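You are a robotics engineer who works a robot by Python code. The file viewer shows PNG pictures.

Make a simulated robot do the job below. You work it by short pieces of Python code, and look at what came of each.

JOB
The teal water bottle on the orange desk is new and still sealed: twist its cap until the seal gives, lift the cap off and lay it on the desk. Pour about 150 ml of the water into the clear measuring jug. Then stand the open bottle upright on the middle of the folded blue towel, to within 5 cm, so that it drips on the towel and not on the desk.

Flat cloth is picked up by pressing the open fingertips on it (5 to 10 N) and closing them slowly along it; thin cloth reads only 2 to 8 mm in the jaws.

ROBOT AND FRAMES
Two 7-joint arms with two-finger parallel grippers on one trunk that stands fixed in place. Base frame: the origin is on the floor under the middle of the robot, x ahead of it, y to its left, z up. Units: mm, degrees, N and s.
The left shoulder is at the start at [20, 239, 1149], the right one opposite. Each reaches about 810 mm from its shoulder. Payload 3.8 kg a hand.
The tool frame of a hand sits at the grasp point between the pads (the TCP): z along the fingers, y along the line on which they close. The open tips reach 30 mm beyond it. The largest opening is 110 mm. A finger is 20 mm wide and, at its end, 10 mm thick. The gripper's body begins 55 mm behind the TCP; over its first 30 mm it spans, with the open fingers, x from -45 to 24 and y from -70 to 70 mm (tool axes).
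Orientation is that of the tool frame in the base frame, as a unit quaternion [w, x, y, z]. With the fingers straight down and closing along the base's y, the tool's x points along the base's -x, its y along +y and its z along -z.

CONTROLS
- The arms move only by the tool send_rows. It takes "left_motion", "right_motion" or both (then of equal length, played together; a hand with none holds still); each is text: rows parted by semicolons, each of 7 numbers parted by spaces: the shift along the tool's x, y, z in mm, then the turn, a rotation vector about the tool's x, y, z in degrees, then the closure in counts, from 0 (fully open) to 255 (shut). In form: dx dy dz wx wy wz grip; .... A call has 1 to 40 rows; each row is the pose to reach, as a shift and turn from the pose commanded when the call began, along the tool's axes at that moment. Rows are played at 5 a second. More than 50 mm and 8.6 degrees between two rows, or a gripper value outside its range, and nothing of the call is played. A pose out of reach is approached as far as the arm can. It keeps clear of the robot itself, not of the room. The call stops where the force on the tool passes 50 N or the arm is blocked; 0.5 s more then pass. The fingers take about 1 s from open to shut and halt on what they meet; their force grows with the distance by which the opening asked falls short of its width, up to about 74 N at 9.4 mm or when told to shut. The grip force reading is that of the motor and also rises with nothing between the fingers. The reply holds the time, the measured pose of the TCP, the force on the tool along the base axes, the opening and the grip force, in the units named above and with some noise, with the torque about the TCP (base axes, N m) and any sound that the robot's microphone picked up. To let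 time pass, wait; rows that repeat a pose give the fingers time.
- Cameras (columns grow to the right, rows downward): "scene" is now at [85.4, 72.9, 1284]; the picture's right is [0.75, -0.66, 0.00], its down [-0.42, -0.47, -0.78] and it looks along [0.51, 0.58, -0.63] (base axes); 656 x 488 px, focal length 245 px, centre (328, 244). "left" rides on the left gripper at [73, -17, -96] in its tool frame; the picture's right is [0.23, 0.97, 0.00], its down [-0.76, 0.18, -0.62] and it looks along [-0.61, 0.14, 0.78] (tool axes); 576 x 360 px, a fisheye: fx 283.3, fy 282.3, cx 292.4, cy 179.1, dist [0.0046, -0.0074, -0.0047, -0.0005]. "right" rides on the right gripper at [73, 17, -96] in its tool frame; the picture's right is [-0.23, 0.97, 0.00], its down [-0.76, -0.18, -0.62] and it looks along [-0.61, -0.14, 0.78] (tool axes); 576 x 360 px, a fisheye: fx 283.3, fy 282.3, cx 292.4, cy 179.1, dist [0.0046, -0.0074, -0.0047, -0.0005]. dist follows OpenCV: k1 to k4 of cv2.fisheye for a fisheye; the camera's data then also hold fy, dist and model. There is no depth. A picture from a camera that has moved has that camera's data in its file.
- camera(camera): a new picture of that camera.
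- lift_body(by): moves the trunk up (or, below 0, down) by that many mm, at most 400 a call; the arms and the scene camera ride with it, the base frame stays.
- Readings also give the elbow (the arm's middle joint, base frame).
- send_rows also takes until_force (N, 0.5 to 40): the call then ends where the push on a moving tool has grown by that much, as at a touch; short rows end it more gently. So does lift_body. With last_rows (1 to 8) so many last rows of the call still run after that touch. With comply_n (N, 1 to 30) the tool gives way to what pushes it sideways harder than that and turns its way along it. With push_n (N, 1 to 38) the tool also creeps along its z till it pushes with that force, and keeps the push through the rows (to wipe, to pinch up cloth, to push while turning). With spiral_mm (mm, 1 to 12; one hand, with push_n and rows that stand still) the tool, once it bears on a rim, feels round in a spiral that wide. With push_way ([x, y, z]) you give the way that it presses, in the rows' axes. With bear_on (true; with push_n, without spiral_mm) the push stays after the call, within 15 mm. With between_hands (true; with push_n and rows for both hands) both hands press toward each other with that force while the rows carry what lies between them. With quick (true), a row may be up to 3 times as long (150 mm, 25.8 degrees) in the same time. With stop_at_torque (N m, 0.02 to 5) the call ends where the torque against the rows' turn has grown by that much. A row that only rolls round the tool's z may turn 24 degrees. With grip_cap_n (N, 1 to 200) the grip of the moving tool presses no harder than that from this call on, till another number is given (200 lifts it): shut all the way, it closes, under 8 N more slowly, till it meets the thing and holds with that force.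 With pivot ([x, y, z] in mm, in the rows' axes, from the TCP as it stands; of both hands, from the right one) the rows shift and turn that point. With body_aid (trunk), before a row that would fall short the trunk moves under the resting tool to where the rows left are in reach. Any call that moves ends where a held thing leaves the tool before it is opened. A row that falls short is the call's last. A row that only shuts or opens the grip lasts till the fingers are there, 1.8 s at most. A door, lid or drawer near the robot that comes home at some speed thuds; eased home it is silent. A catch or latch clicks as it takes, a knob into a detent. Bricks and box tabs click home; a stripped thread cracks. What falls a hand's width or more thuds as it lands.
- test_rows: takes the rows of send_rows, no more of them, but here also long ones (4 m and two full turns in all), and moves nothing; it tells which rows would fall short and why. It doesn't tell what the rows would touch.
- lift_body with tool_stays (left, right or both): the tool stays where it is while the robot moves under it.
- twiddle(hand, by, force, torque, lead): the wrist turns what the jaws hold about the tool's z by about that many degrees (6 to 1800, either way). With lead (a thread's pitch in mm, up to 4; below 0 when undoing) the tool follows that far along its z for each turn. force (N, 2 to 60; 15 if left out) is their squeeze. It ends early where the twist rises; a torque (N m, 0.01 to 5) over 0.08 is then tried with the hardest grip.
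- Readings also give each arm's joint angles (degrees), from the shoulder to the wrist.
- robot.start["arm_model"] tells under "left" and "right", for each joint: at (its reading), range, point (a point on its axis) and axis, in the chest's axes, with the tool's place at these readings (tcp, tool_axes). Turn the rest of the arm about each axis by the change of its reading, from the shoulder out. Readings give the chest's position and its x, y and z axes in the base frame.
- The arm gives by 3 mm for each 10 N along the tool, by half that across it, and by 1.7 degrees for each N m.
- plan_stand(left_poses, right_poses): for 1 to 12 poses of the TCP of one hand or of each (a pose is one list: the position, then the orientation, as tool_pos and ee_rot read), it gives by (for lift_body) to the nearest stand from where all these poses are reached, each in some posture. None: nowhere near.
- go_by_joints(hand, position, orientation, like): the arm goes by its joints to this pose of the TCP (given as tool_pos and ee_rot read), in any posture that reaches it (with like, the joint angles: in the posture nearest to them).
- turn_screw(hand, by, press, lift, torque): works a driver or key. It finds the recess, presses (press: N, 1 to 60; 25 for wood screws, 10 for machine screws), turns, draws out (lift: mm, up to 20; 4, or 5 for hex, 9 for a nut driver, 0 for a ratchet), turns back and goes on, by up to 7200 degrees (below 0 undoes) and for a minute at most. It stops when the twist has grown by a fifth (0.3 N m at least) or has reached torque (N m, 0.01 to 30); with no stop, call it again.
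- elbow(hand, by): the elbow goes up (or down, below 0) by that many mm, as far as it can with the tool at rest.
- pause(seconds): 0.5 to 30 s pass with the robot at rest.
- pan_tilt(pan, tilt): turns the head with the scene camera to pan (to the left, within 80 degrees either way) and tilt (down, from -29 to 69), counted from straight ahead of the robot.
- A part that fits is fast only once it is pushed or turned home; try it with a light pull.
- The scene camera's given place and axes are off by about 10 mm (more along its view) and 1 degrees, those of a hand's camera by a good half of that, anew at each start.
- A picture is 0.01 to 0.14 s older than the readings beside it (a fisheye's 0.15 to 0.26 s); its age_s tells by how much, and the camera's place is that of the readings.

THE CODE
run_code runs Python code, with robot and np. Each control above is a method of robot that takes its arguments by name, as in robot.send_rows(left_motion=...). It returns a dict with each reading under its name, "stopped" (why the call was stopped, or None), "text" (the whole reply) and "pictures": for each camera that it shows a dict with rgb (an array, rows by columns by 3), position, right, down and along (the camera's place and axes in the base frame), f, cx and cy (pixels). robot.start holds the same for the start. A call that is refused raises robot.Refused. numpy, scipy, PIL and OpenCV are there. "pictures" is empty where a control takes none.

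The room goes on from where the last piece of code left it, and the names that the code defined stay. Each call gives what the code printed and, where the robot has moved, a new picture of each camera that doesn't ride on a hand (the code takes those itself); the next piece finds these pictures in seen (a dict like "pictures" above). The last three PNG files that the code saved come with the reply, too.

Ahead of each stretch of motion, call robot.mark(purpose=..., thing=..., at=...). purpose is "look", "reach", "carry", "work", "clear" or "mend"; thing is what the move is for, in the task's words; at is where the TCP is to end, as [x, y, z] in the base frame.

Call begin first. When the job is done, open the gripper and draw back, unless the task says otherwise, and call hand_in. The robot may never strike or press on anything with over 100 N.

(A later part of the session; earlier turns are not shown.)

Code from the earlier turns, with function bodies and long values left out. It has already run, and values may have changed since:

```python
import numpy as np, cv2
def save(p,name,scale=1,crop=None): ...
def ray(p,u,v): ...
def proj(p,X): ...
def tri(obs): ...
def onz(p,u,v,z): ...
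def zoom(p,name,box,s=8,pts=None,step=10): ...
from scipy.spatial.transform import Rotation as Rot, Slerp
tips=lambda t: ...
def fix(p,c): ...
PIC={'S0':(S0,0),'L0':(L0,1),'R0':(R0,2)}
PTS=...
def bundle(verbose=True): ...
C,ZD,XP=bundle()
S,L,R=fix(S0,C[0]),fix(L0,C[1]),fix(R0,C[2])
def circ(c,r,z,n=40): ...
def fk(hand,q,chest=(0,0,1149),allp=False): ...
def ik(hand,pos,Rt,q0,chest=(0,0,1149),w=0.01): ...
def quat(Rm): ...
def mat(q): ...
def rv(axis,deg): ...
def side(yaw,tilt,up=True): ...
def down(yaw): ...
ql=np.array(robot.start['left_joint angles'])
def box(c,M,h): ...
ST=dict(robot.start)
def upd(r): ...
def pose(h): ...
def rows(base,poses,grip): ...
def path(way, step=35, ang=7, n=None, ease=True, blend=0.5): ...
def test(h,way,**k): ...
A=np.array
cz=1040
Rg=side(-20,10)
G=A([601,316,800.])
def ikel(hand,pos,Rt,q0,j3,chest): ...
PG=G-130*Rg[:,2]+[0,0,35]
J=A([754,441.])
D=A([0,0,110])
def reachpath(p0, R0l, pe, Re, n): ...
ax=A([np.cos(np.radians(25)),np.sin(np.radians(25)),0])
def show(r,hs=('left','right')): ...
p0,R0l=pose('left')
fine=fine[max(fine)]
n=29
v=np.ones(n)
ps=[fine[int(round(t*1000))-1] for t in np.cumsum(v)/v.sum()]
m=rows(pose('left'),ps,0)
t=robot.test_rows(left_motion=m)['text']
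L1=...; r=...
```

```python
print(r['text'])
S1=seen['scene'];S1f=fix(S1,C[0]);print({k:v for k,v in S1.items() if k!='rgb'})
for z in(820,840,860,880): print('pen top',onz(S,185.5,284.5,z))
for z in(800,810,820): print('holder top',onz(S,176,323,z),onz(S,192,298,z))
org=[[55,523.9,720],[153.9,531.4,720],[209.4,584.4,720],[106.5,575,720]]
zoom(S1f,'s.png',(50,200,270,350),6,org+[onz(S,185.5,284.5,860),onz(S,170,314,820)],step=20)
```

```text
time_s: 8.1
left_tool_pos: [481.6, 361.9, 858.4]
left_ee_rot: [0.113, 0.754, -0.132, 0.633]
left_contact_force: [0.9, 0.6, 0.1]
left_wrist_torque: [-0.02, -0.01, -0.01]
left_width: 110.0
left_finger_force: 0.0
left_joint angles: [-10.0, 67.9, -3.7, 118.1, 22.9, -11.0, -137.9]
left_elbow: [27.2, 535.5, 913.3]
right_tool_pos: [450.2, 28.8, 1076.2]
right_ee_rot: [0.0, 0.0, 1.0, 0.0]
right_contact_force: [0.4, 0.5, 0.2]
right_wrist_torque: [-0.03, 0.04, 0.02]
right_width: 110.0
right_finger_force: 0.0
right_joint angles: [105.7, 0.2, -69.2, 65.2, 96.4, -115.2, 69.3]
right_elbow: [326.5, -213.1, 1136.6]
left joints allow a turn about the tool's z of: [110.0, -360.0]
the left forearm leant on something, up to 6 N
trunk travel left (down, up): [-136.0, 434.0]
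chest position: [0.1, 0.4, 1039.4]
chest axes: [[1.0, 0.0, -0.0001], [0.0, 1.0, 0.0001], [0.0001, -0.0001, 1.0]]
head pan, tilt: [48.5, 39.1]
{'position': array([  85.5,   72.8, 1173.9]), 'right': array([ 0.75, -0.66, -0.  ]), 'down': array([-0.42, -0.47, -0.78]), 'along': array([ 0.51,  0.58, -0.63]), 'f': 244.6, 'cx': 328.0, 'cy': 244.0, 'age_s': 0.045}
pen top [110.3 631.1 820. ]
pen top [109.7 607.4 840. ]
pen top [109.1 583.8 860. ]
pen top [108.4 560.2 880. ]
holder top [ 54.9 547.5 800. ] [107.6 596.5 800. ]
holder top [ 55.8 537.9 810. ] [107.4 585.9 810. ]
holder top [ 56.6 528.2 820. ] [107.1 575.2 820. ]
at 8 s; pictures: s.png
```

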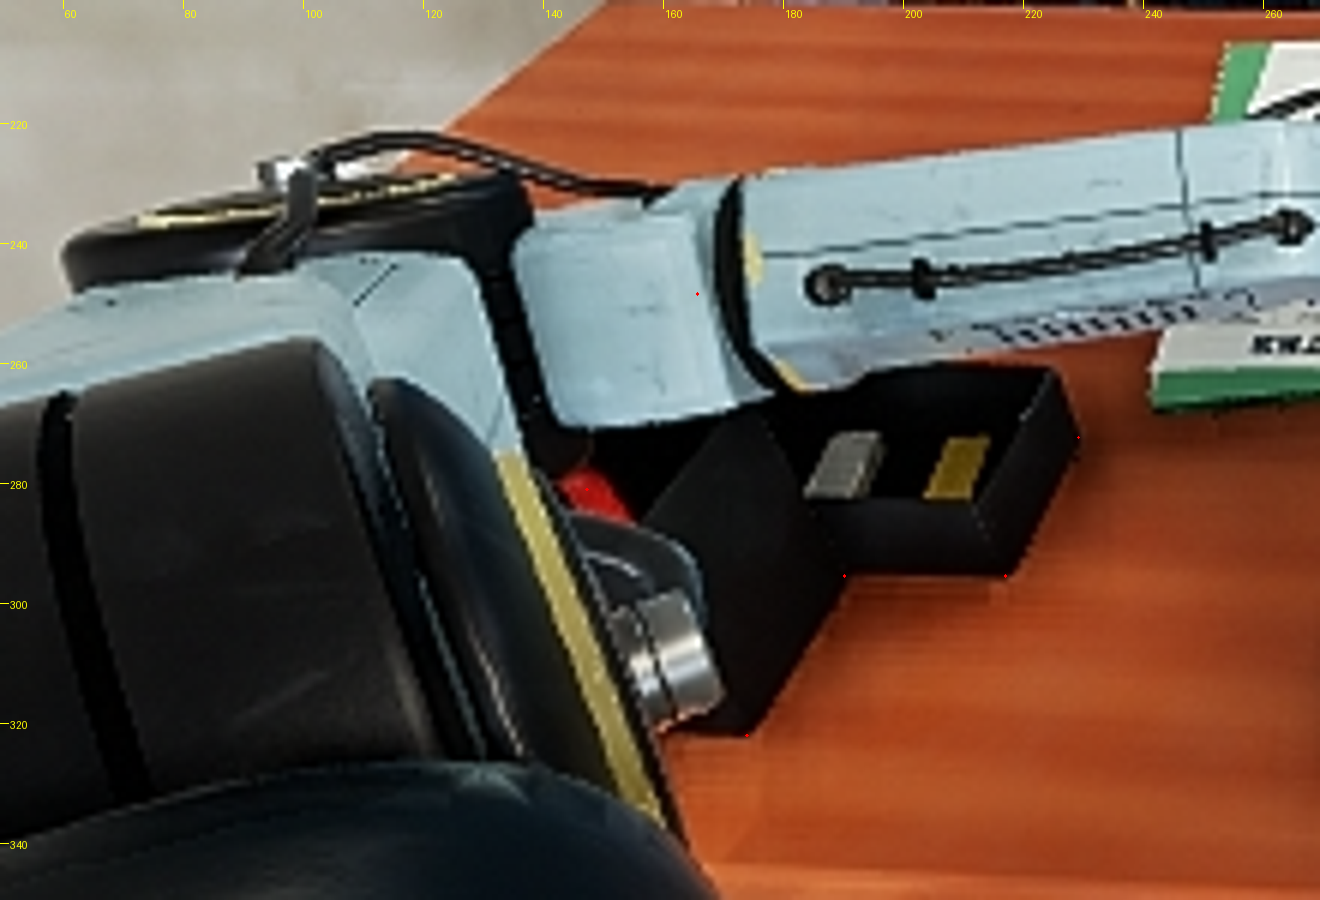

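```python
for nm,p,Rr in(('pre',PG,Rg),('g',G,Rg),('g0',G,side(0,10)),('tw',A([400,170,850]),side(-45,10)),('pour0',A([700,555,860]),side(25,10)),('pour',A([700,555,890]),rv(ax,80)@side(25,10)),('towel',A([343,328,830]),side(-30,10)),('towel2',A([343,328,830]),side(0,10))):
    print(nm);q=A([39,57,-70,92,-50,-19,-60.])
    for j3 in(-70,-100,-120,-135):
        q,e=ikel('left',p,Rr,q,j3,(0,0,cz));print('  ',q.round(),round(e,1),fk('left',q,(0,0,cz),True)[2][3].round())
L1f=fix(L1,C[1]);B=A([601,316.])
pts=np.vstack([circ(B,41,728),circ(B,41,800),circ(B,41,875),circ(B,31,903),circ(J,47,848),circ(J,41,720)])
zoom(L1f,'l.png',(90,0,380,200),5,pts,step=20)
zoom(S1f,'s.png',(360,165,450,275),8,np.vstack([pts,circ(B,31,926)]))
```

```text
pre
   [ 43.  85. -70. 118. -53. -18. -50.] 0.0 [  65.  558. 1008.]
   [  72.   85. -100.  118.  -55.  -20.  -45.] 0.0 [  70.  558. 1018.]
   [  91.   85. -120.  118.  -57.  -22.  -43.] 0.0 [  74.  558. 1026.]
   [ 105.   84. -135.  118.  -58.  -24.  -40.] 0.0 [  79.  557. 1034.]
g
   [ 49.  59. -70.  91. -47. -12. -61.] 0.0 [168. 502. 924.]
   [  70.   60. -100.   91.  -60.  -22.  -37.] 0.0 [192. 505. 972.]
   [  84.   58. -120.   91.  -61.  -29.  -28.] 0.0 [ 211.  498. 1005.]
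   [  94.   54. -135.   91.  -60.  -35.  -21.] 0.0 [ 229.  486. 1032.]
g0
   [ 48.  55. -70.  98. -24. -41. -83.] 0.0 [180. 487. 908.]
   [  70.   56. -100.   98.  -26.  -46.  -65.] 0.0 [209. 490. 964.]
   [  84.   53. -120.   98.  -26.  -51.  -54.] 0.0 [ 231.  481. 1003.]
   [  94.   48. -135.   98.  -25.  -54.  -45.] 0.0 [ 251.  466. 1034.]
tw
   [ 40.  74. -70. 133. -34. -15. -83.] 0.0 [102. 540. 956.]
   [  67.   74. -100.  133.  -49.  -20.  -64.] 0.0 [123. 541. 990.]
   [  85.   73. -120.  133.  -56.  -25.  -55.] 0.0 [ 139.  539. 1014.]
   [  98.   69. -135.  133.  -60.  -30.  -48.] 0.0 [ 155.  533. 1037.]
pour0
   [ 65.  48. -70.  53. -10. -27. -89.] 0.0 [237. 461. 949.]
   [  79.   49. -100.   53.   -9.  -29.  -68.] 0.0 [247. 463. 989.]
   [  87.   47. -120.   53.   -8.  -30.  -54.] 0.0 [ 258.  457. 1015.]
   [  93.   44. -135.   53.   -7.  -31.  -43.] 0.0 [ 268.  447. 1033.]
pour
   [  66.   45.  -70.   53.  -22.  -41. -159.] 0.0 [250. 447. 947.]
   [  79.   46. -100.   53.  -13.  -44. -145.] 0.0 [260. 450. 989.]
   [  88.   44. -120.   53.   -6.  -45. -135.] 0.0 [ 270.  443. 1016.]
   [  93.   40. -135.   53.   -1.  -46. -127.] 0.0 [ 280.  432. 1035.]
towel
   [ 20. 100. -70. 133. -91. -35. -23.] 0.0 [  19.  561. 1072.]
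   [  53.  100. -100.  133.  -93.  -29.  -23.] 0.0 [  -4.  561. 1052.]
   [  76.  101. -120.  133.  -96.  -24.  -22.] 0.0 [ -21.  560. 1035.]
   [  94.  105. -135.  133.  -99.  -19.  -20.] 0.0 [ -39.  556. 1015.]
towel2
   [ 18.  89. -70. 146. -48. -66. -66.] 0.0 [  40.  561. 1011.]
   [  47.   89. -100.  146.  -48.  -66.  -66.] 0.0 [  42.  561. 1013.]
   [  67.   89. -120.  146.  -48.  -67.  -66.] 0.0 [  44.  561. 1014.]
   [  82.   89. -135.  146.  -48.  -67.  -65.] 0.0 [  46.  561. 1015.]
at 8 s; pictures: l.png, s.png
```

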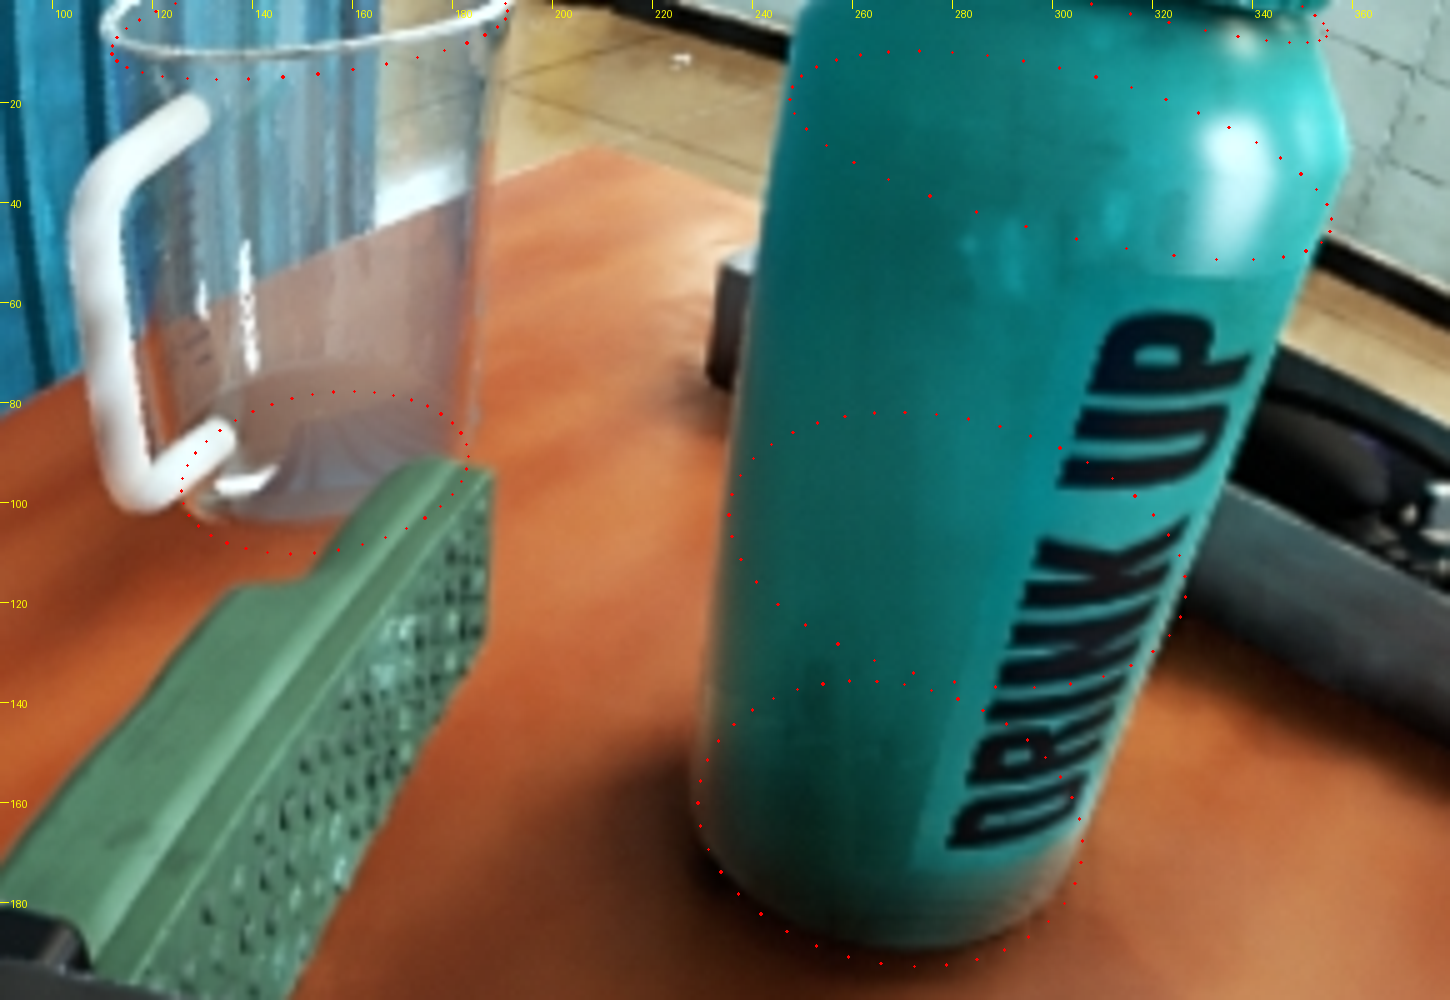

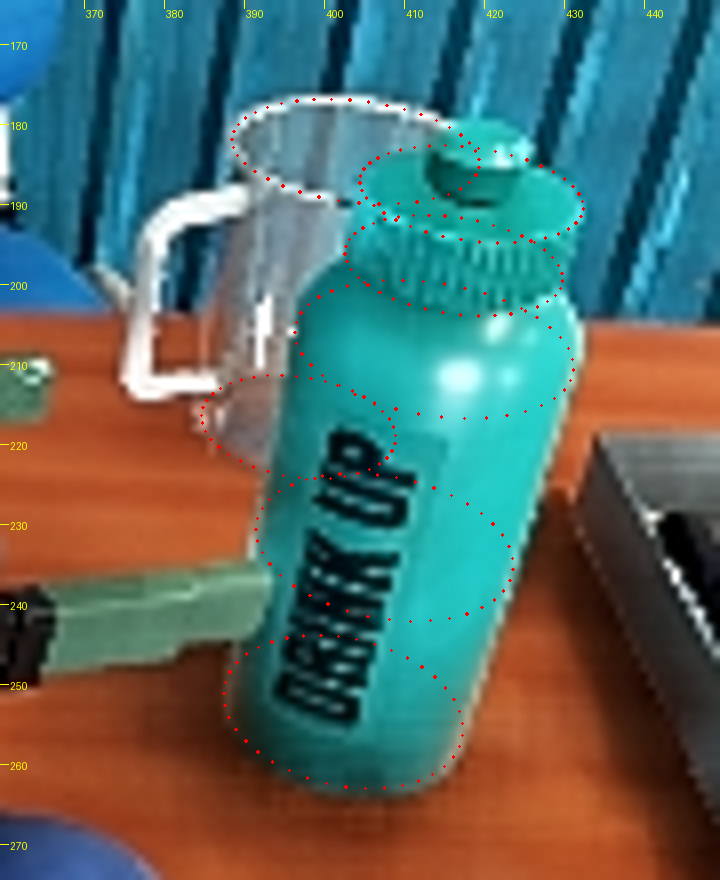

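```python
robot.mark(purpose='mend',thing='teal water bottle',at=PG.tolist())
r=upd(robot.elbow(hand='left',by=110));show(r,['left'])
S2=robot.camera(camera='scene')['pictures']['scene'];S2f=fix(S2,C[0])
zoom(S2f,'s.png',(50,200,270,350),6,org+[onz(S,185.5,284.5,860),onz(S,170,314,820)],step=20)
L2=robot.camera(camera='left')['pictures']['left']
zoom(L2,'l.png',(90,0,380,200),5,step=20)
zoom(L2,'l2.png',(320,0,576,200),5,step=20)
```

```text
t 10.6 stopped: None chest [-0.1, 0.5, 1039.4]
left [479.7, 359.6, 858.8] F [-0.6, -0.2, 0.4] T [-0.03, 0.01, 0.04] w 110.0 g 0.2 
   q [33.9, 85.3, -59.7, 118.2, -49.7, -17.6, -52.8] el [61.7, 560.3, 1004.7]
at 11 s; pictures: scene, s.png, l.png, l2.png
```

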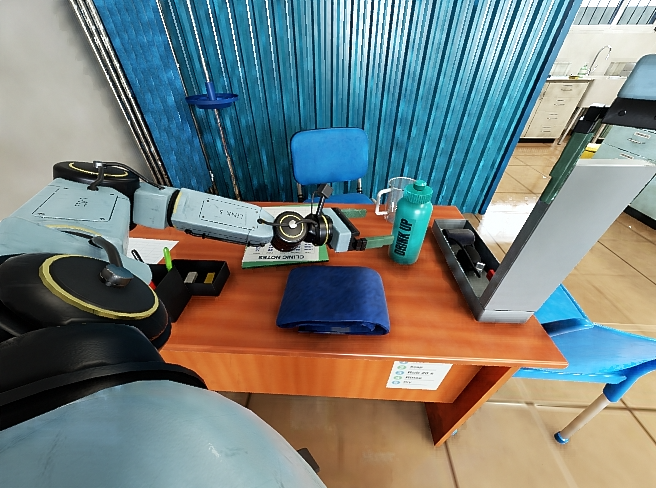

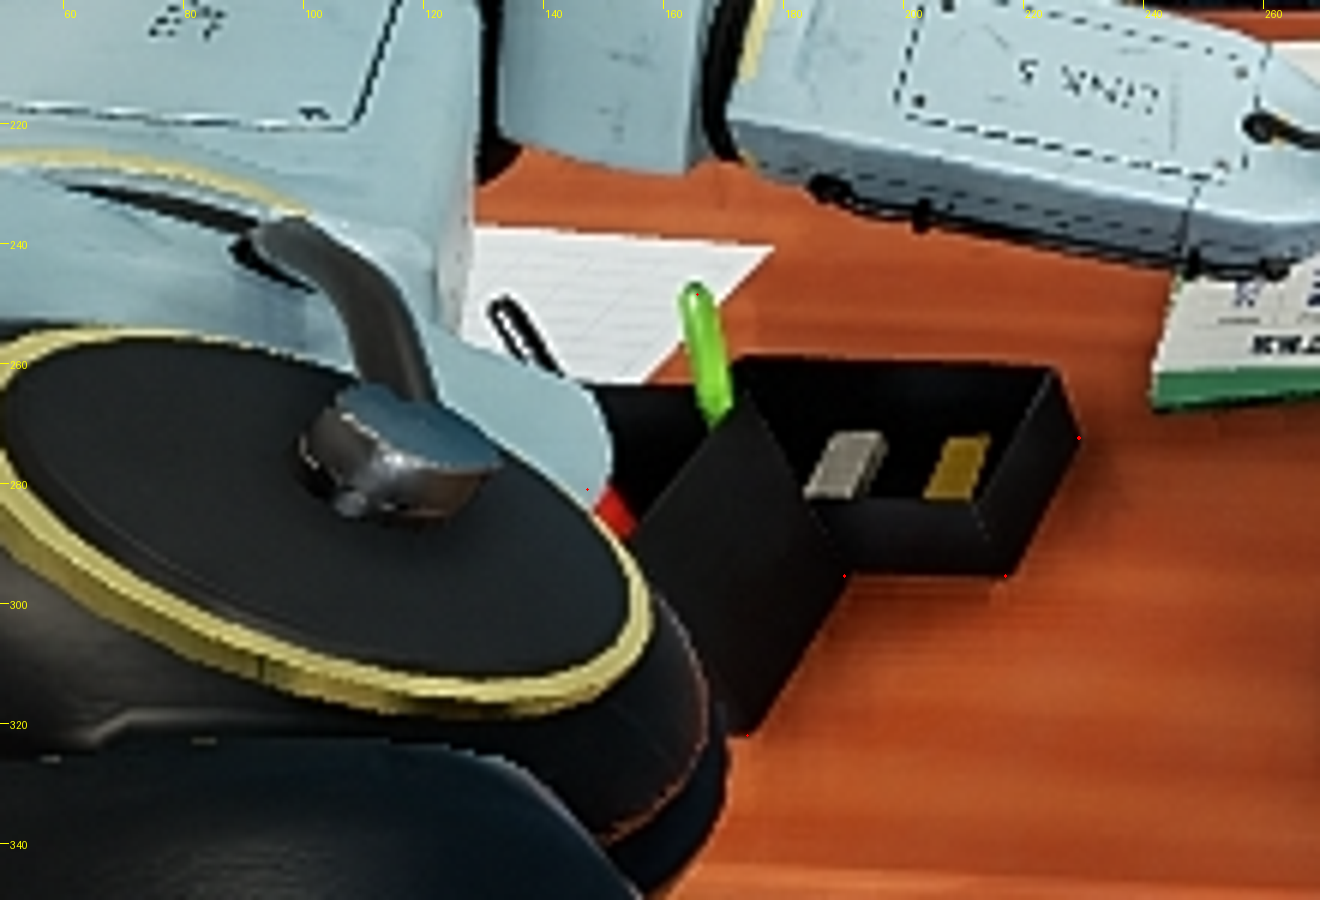

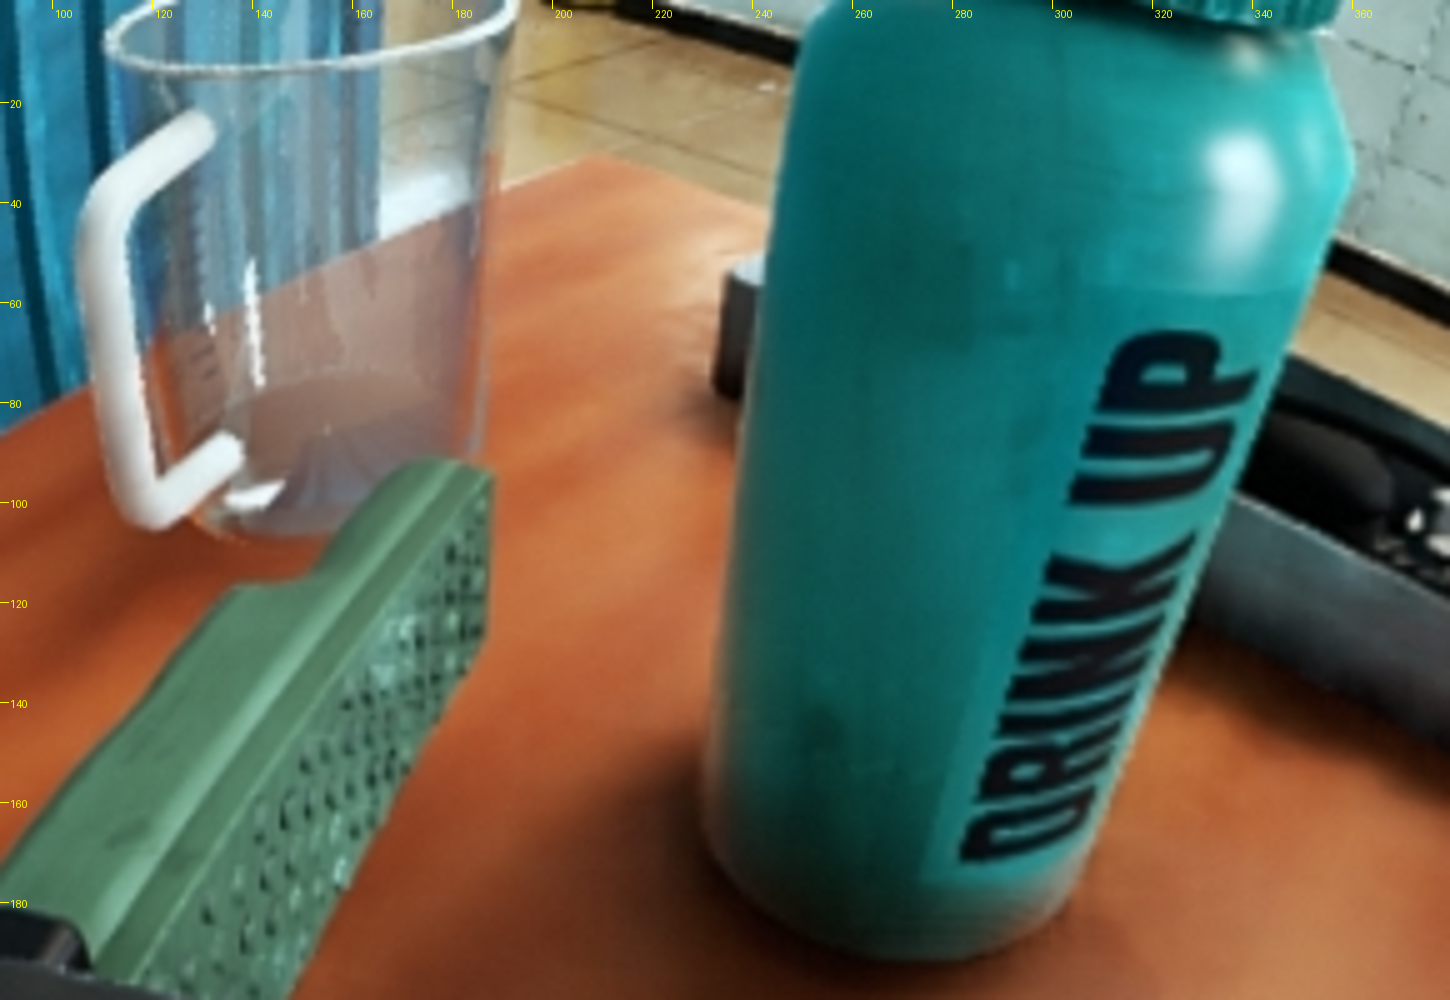

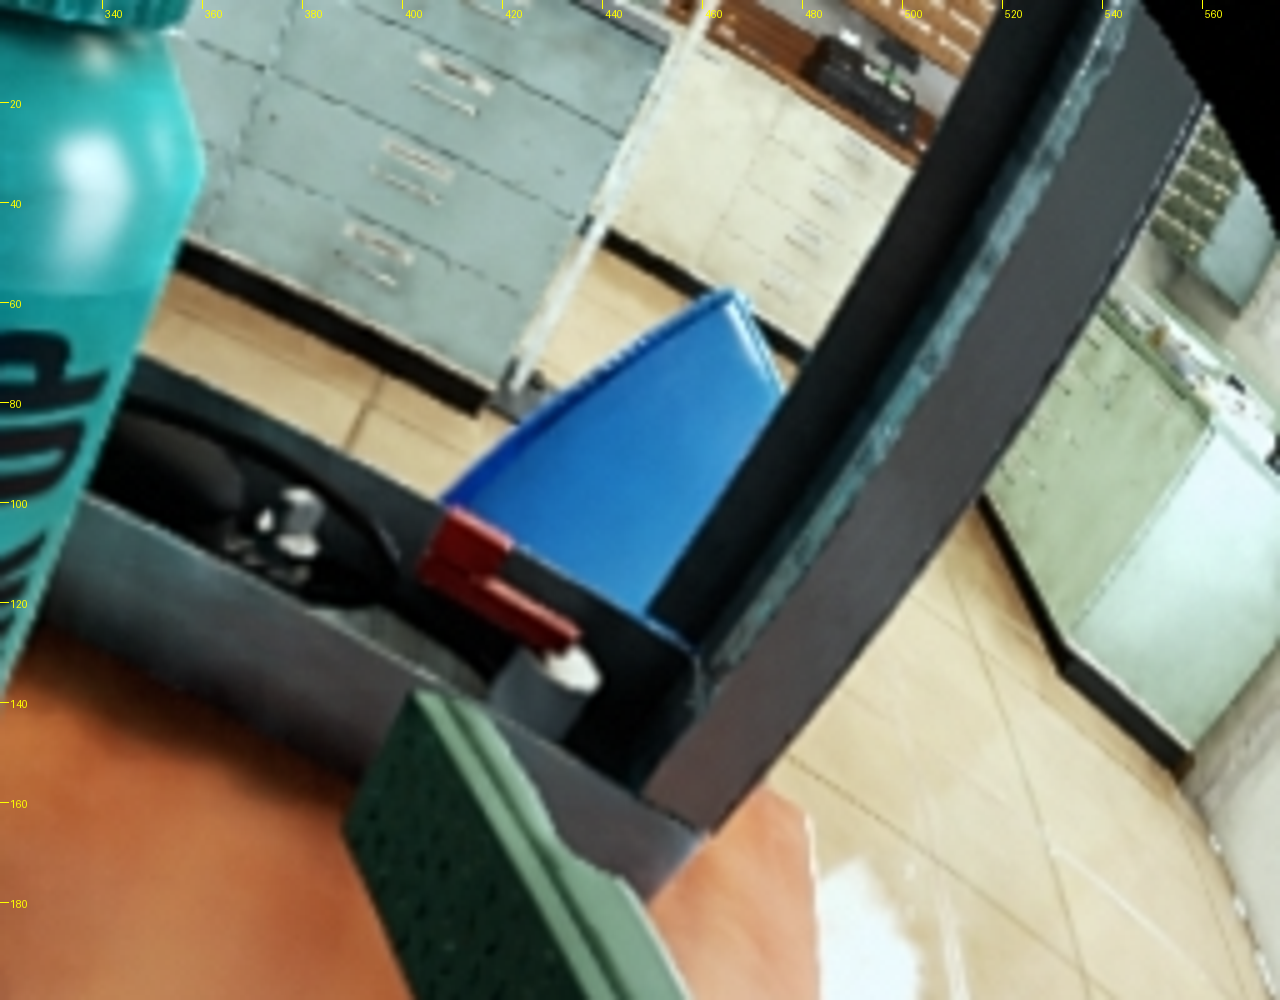

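```python
PIC['L2']=(L2,1);PIC['S2']=(S2,0)
PTS['dc'][0].append(('L2',481,162.5));PTS['jh'][0].append(('L2',130,24.5));PTS['jug'][0].extend([('L2',151.5,4.3),('S2',404,183.3)])
PTS['dfr']=([('S0',446.3,229.5),('L2',209,30)],0)
C,ZD,XP=bundle()
def sim(hand,q,ps,cz):
    out=[]
    for p,Rr in ps:
        q,e=ik(hand,p,Rr,q,(0,0,cz),w=0.05);out.append((q,e,fk(hand,q,(0,0,cz),True)[2][3]))
    return out
o=sim('left',ql,ps,1039);print(o[-1])
ps2=path([pose('left'),(G-50*Rg[:,2],Rg),(G,Rg),(G+[-10,-5,50],Rg),(A([400,170,850]),side(-45,10))],blend=0)
for (q,e,el),(p,_) in zip(sim('left',A(ST['left_joint angles']),ps2,1039),ps2):print(p.round(),q.round(),el.round())
```

```text
cost 44.8222839878355 n 153
[[  7.72 -11.13  -0.76   0.17   0.74   0.8 ]
 [ -0.82   3.61   4.52  -0.56   0.09   0.37]
 [  0.81  -0.8    1.05  -0.15   0.    -0.09]]
desk [714.5   4.7] 3.1
nub [604.1 315.8 942.5] [2.8 1.4 2.6]
cap [601.7 315.5 926.2] [2.8 1.4 2.8]
jug [758.7 442.2 844.3] [4.  1.5 2. ]
jh [714.4 460.9 835.2] [3.8 1.4 2.1]
dc [575.9 -71.7 714.5] [2.4 2.4 3. ]
dfl [ 161.7 1185.3  714.5] [4.3 7.5 3.2]
pap [154.8 828.4 714.5] [2.9 4.5 3.2]
f1 [435.1 442.7 719.3] [2.8 2.  3.8]
f2 [239.8 577.2 719.2] [2.3 3.  3.8]
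f3 [425.7 842.7 719.3] [4.  4.8 3.8]
f4 [618.1 706.  719.4] [4.5 4.7 3.8]
p1 [411.9 458.9 719.4] [2.8 2.1 3.8]
p2 [252.6 600.4 719.3] [2.4 3.1 3.8]
p3 [451.4 825.3 719.1] [4.4 4.8 3.8]
p4 [608.8 688.8 719.3] [4.4 4.5 3.8]
lid1 [ 555.3  100.7 1063.2] [2.6 1.  2.4]
lid2 [ 609.4   11.5 1064.3] [4.5 1.5 3.3]
lid3 [ 540.7   85.1 1061.9] [2.4 1.  2.4]
lid4 [ 625.6   28.  1064.4] [4.8 1.3 3.2]
dfr [996.9 347.  714.5] [7.  2.  3.2]
(array([  -9.51,   67.61,   -4.01,  117.99,   24.13,  -11.17, -139.45]), np.float64(0.0050433782609632756), array([ 28.5 , 536.07, 911.13]))
[492. 355. 851.] [ 35.  82. -61. 116. -48. -17. -56.] [ 72. 555. 991.]
[515. 347. 835.] [ 38.  77. -62. 111. -46. -16. -60.] [ 92. 546. 968.]
[543. 337. 817.] [ 40.  70. -64. 104. -46. -15. -62.] [116. 533. 945.]
[573. 326. 805.] [ 43.  64. -65.  98. -45. -13. -64.] [141. 518. 928.]
[600. 316. 803.] [ 48.  60. -68.  92. -43. -12. -66.] [166. 503. 922.]
[594. 312. 837.] [ 57.  64. -77.  98. -32. -15. -71.] [166. 514. 952.]
[574. 299. 850.] [ 59.  66. -79. 103. -30. -16. -73.] [157. 522. 963.]
[546. 278. 850.] [ 57.  68. -79. 109. -32. -16. -73.] [145. 528. 965.]
[519. 258. 850.] [ 55.  70. -78. 114. -34. -16. -73.] [135. 533. 966.]
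[491. 237. 850.] [ 53.  72. -78. 119. -36. -16. -72.] [126. 536. 968.]
[464. 217. 850.] [ 52.  73. -78. 124. -37. -16. -72.] [119. 539. 969.]
[436. 197. 850.] [ 50.  74. -79. 128. -39. -16. -73.] [114. 541. 969.]
[412. 179. 850.] [ 50.  74. -80. 132. -40. -17. -74.] [111. 541. 969.]
[400. 170. 850.] [ 49.  74. -81. 134. -40. -17. -75.] [110. 542. 968.]
at 11 s; pictures: none, as the robot has not moved
```

```python
B=A([602.5,315.7]);J=A([758,442.]);G=A([602,315.9,800.])
robot.mark(purpose='reach',thing='teal water bottle',at=G.tolist())
ps=path([pose('left'),(G-50*Rg[:,2],Rg),(G,Rg)],step=22)
r=upd(robot.send_rows(left_motion=rows(pose('left'),ps,0)));show(r,['left'])
L3=robot.camera(camera='left')['pictures']['left']
pts=np.vstack([circ(B,41.5,726),circ(B,41.5,800),circ(B,41.5,850),circ(J,47,845),circ(J,41,716)])
zoom(fix(L3,C[1]),'l.png',(0,0,576,360),2,pts,step=40)
```

```text
t 12.6 stopped: None chest [0.1, 0.4, 1039.4]
left [602.0, 315.8, 799.8] F [-0.2, 0.5, 0.5] T [0.02, -0.01, -0.02] w 110.0 g 0.2 
   q [45.1, 58.5, -64.8, 91.0, -43.6, -10.6, -66.7] el [164.0, 500.5, 910.5]
left joints allow a turn about the tool's z of [150.0, -360.0]
at 13 s; pictures: scene, l.png
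```

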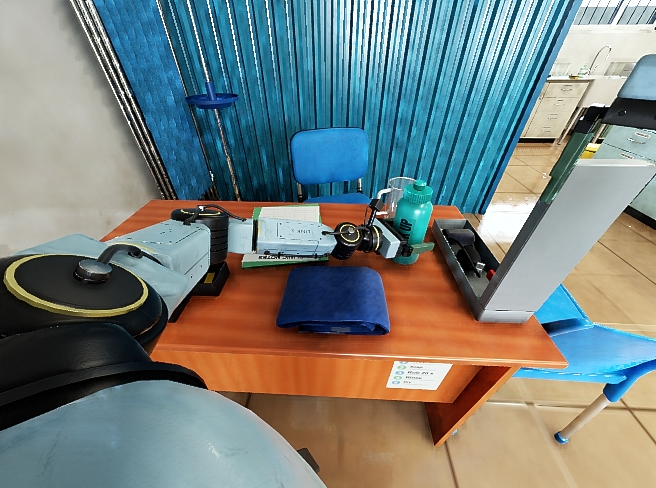

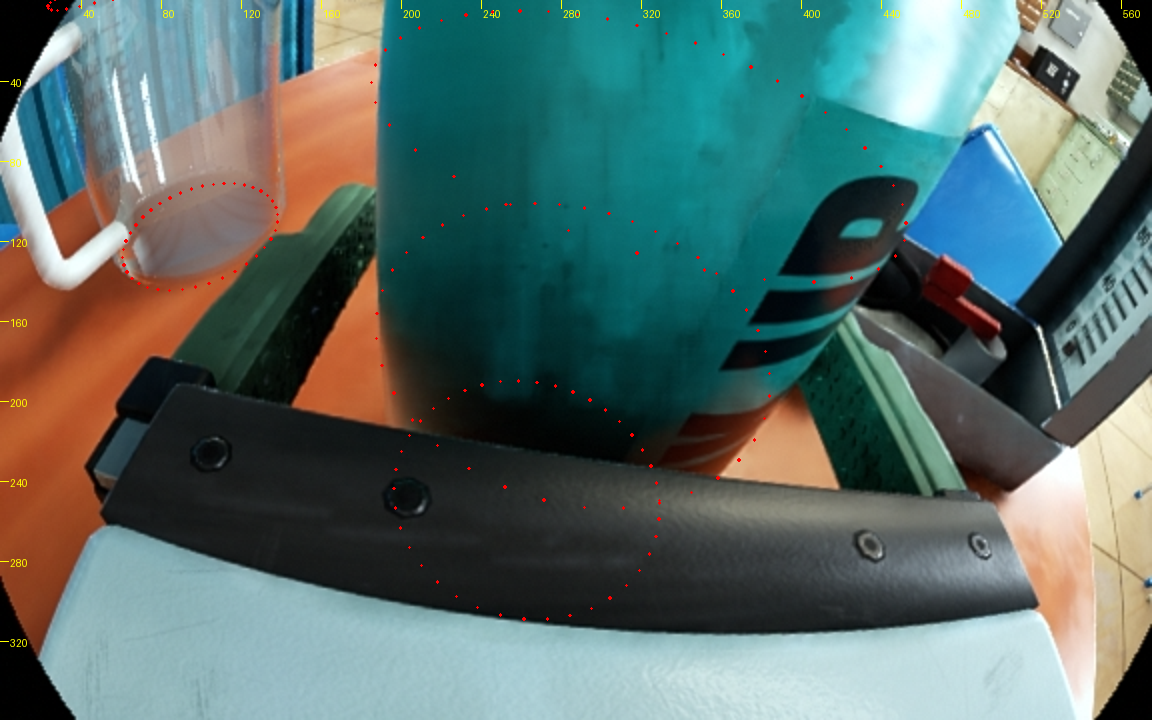

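```python
r=upd(robot.send_rows(left_motion='0 0 0 0 0 0 255',grip_cap_n=40));show(r,['left'])
CMD={'left':(G.copy(),Rg),'right':pose('right')}
```

```text
t 14.8 stopped: None chest [-0.0, 0.5, 1039.4]
left [601.9, 316.1, 800.1] F [-1.1, -0.1, 0.2] T [-0.02, 0.02, 0.0] w 81.1 g 35.9 
   q [45.1, 58.6, -64.8, 91.0, -43.6, -10.6, -66.7] el [164.0, 500.5, 910.5]
left_mean force [0.07, 0.06, -0.04]
right_mean force [-0.03, 0.02, 0.03]
left joints allow a turn about the tool's z of [150.0, -360.0]
at 15 s; pictures: scene
```

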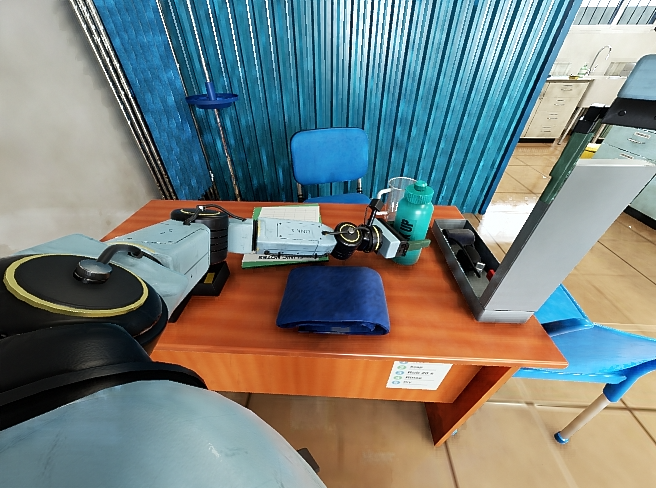

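```python
TW=A([405,165,850.]);Rt=side(-45,10)
robot.mark(purpose='carry',thing='teal water bottle',at=TW.tolist())
pl=path([CMD['left'],(G+[-4,-2,48],Rg),(TW,Rt)],step=22,n=15)
pr=path([CMD['right'],(A([405,165,1050.]),down(-80))],n=15)
pl+=pl[-1:]*2;pr+=pr[-1:]*2
ml=rows(CMD['left'],pl,255);mr=rows(CMD['right'],pr,np.minimum(np.arange(1,18)*5,50))
t=robot.test_rows(left_motion=ml,right_motion=mr)['text'];print(t)
print(sim('right',A(ST['right_joint angles']),pr,1039)[-1])
if t.startswith('every'):
    r=upd(robot.send_rows(left_motion=ml,right_motion=mr));show(r);CMD['left']=pl[-1];CMD['right']=pr[-1]
    R4=robot.camera(camera='right')['pictures']['right'];S4=robot.camera(camera='scene')['pictures']['scene']
    def bpts(h_r):
        p,Rr=pose('left');Mb=Rr@Rg.T
        return np.vstack([(circ(B,rr,z)-G)@Mb.T+p for z,rr in h_r])
    pts=bpts([(726,41.5),(880,41.5),(903,31),(926,31),(942.5,10)])
    zoom(fix(R4,C[2]),'r.png',(150,0,450,240),4,pts,step=20);zoom(fix(S4,C[0]),'s.png',(330,110,560,380),4,pts,step=20)
```

```text
every row is in reach
(array([ 109.03,  -21.73,  -73.37,   46.59,   96.88, -108.7 ,  152.04]), np.float64(1.074162906449313e-09), array([ 290.47,  -93.11, 1141.23]))
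t 18.7 stopped: None chest [0.1, 0.5, 1039.3]
left [406.7, 164.7, 847.4] F [-0.1, -0.5, -0.3] T [-0.01, 0.06, -0.04] w 82.5 g 36.8 
   q [49.5, 72.9, -80.2, 132.6, -36.8, -16.9, -78.3] el [115.8, 537.0, 964.8]
right [404.6, 165.0, 1050.3] F [-0.4, 0.0, 0.7] T [0.01, 0.01, 0.02] w 88.0 g 0.1 
   q [116.6, -20.6, -87.9, 46.6, 113.4, -101.6, 149.9] el [280.9, -97.8, 1170.5]
left_mean force [-0.25, -0.23, 0.35]
right_mean force [-0.12, -0.05, 0.23]
left joints allow a turn about the tool's z of [130.0, -360.0]
right joints allow a turn about the tool's z of [20.0, -320.0]
at 19 s; pictures: scene, r.png, s.png
```

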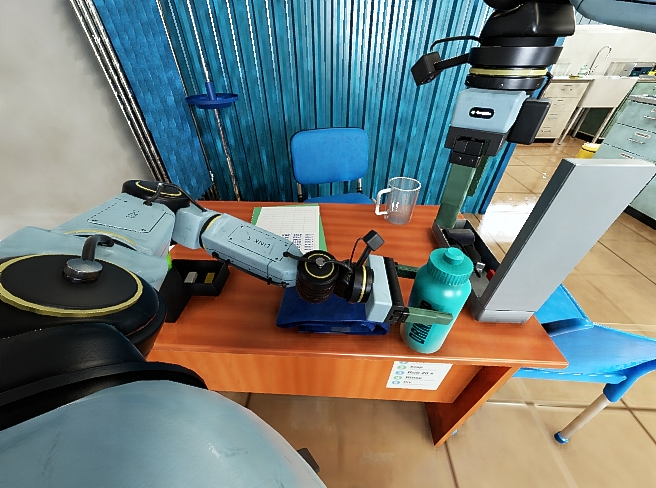

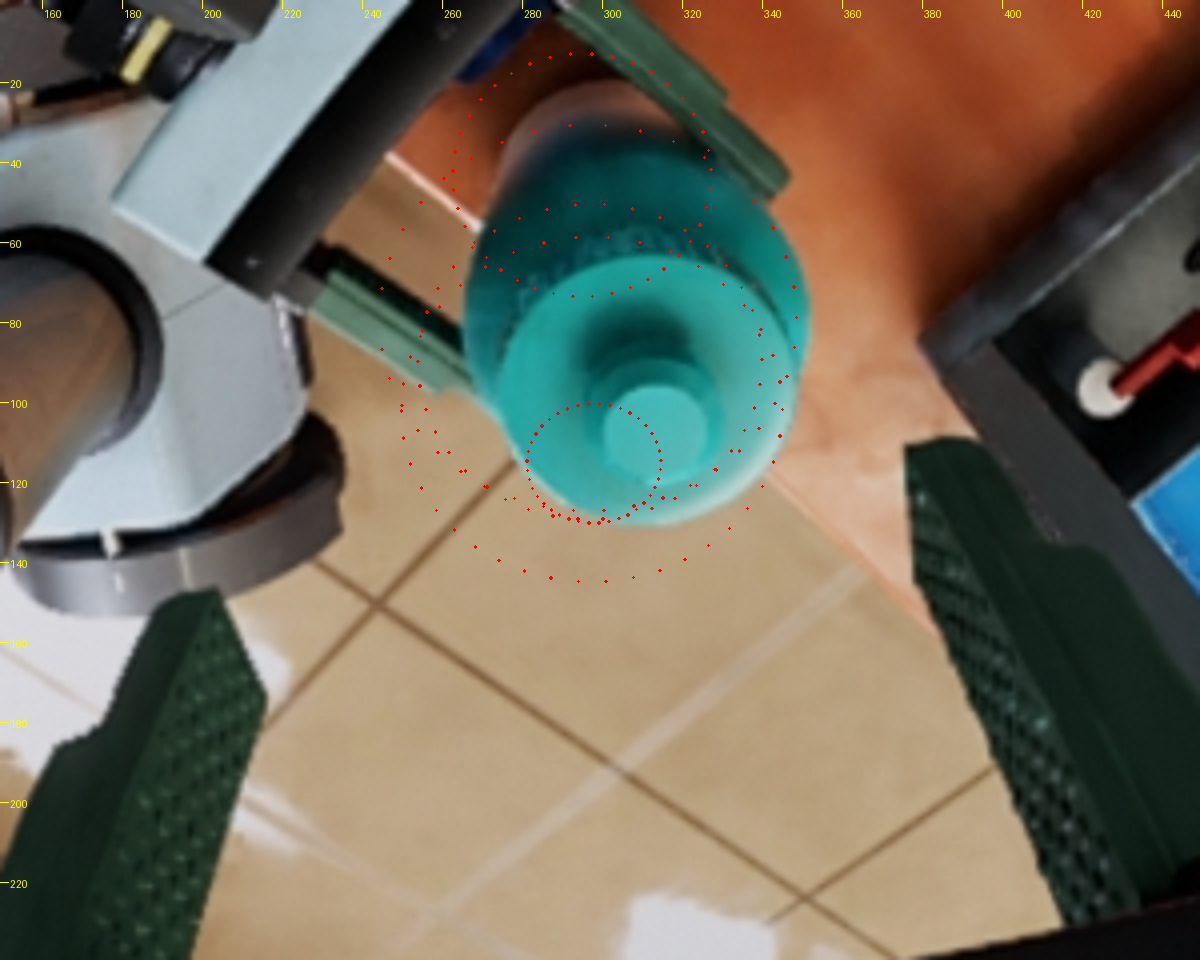

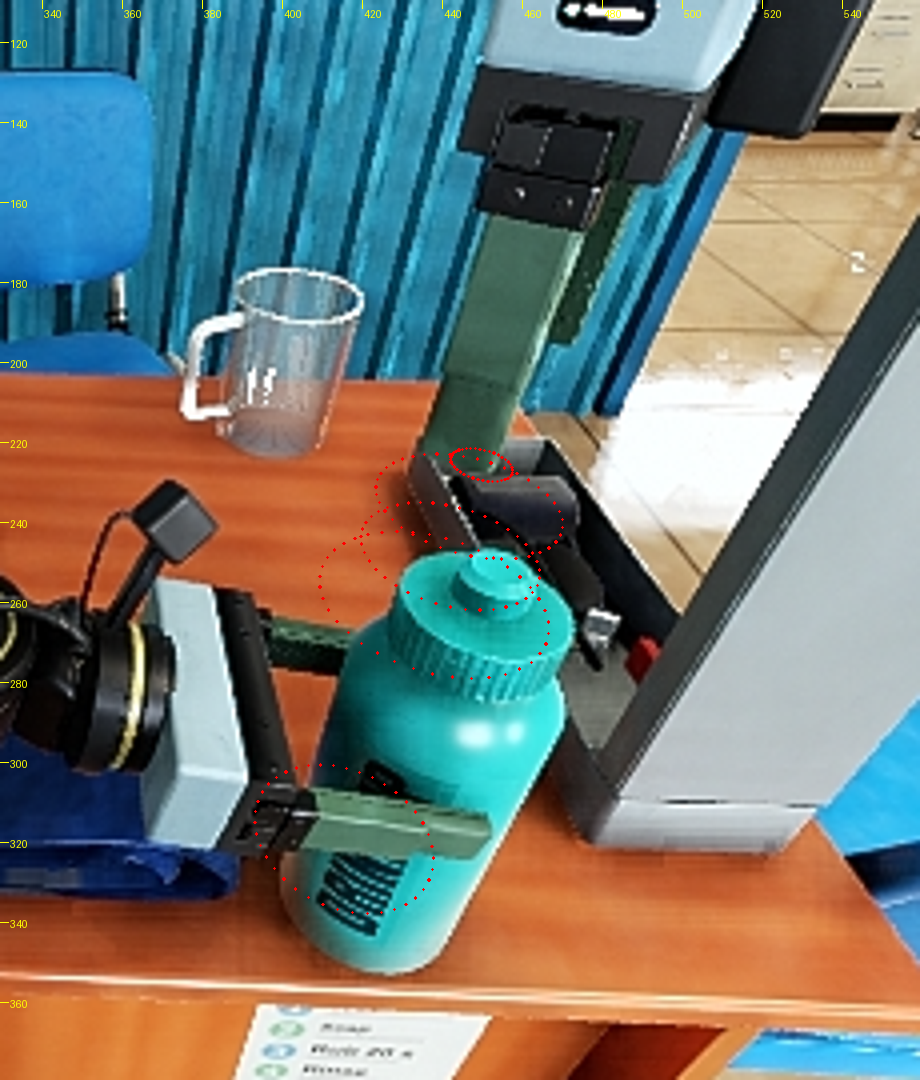

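```python
print(r['text'])
L4=robot.camera(camera='left')['pictures']['left'];save(L4,'l.png',2)
S4f=fix(S4,C[0]);R4f=fix(R4,C[2])
print('nub',tri([(S4f,454.5,251.5),(R4f,313,108)]),'cap',tri([(S4f,451,260.5),(R4f,311.5,97)]))
n_=tri([(S4f,451,260.5),(R4f,311.5,97)])[0]
pts=np.vstack([circ(n_,rr,z) for z,rr in [(726,41.5),(880,41.5),(903,31),(926,31),(942.5,10)]]+[pose('left')[0]])
zoom(R4f,'r.png',(150,0,450,240),4,pts,step=20);zoom(S4f,'s.png',(340,220,520,380),6,pts,step=20)
print(Rot.from_matrix(pose('left')[1]@Rt.T).as_rotvec(degrees=True))
```

```text
time_s: 18.7
left_tool_pos: [406.7, 164.7, 847.4]
left_ee_rot: [0.246, 0.708, -0.292, 0.593]
left_contact_force: [-0.1, -0.5, -0.3]
left_mean force: [-0.25, -0.23, 0.35]
left_wrist_torque: [-0.01, 0.06, -0.04]
left_width: 82.5
left_finger_force: 36.8
left_joint angles: [49.5, 72.9, -80.2, 132.6, -36.8, -16.9, -78.3]
left_elbow: [115.8, 537.0, 964.8]
right_tool_pos: [404.6, 165.0, 1050.3]
right_ee_rot: [0.001, 0.642, 0.767, -0.002]
right_contact_force: [-0.4, 0.0, 0.7]
right_mean force: [-0.12, -0.05, 0.23]
right_wrist_torque: [0.01, 0.01, 0.02]
right_width: 88.0
right_finger_force: 0.1
right_joint angles: [116.6, -20.6, -87.9, 46.6, 113.4, -101.6, 149.9]
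right_elbow: [280.9, -97.8, 1170.5]
left joints allow a turn about the tool's z of: [130.0, -360.0]
right joints allow a turn about the tool's z of: [20.0, -320.0]
trunk travel left (down, up): [-136.0, 434.0]
chest position: [0.1, 0.5, 1039.3]
chest axes: [[1.0, 0.0, -0.0002], [0.0, 1.0, 0.0], [0.0002, 0.0, 1.0]]
head pan, tilt: [48.5, 39.1]
nub (array([418.8, 148.9, 945.9]), [0.1, 0.1]) cap (array([419.2, 149.5, 927.1]), [1.1, 1.1])
[-0.04  0.12  0.08]
at 19 s; pictures: l.png, r.png, s.png
```

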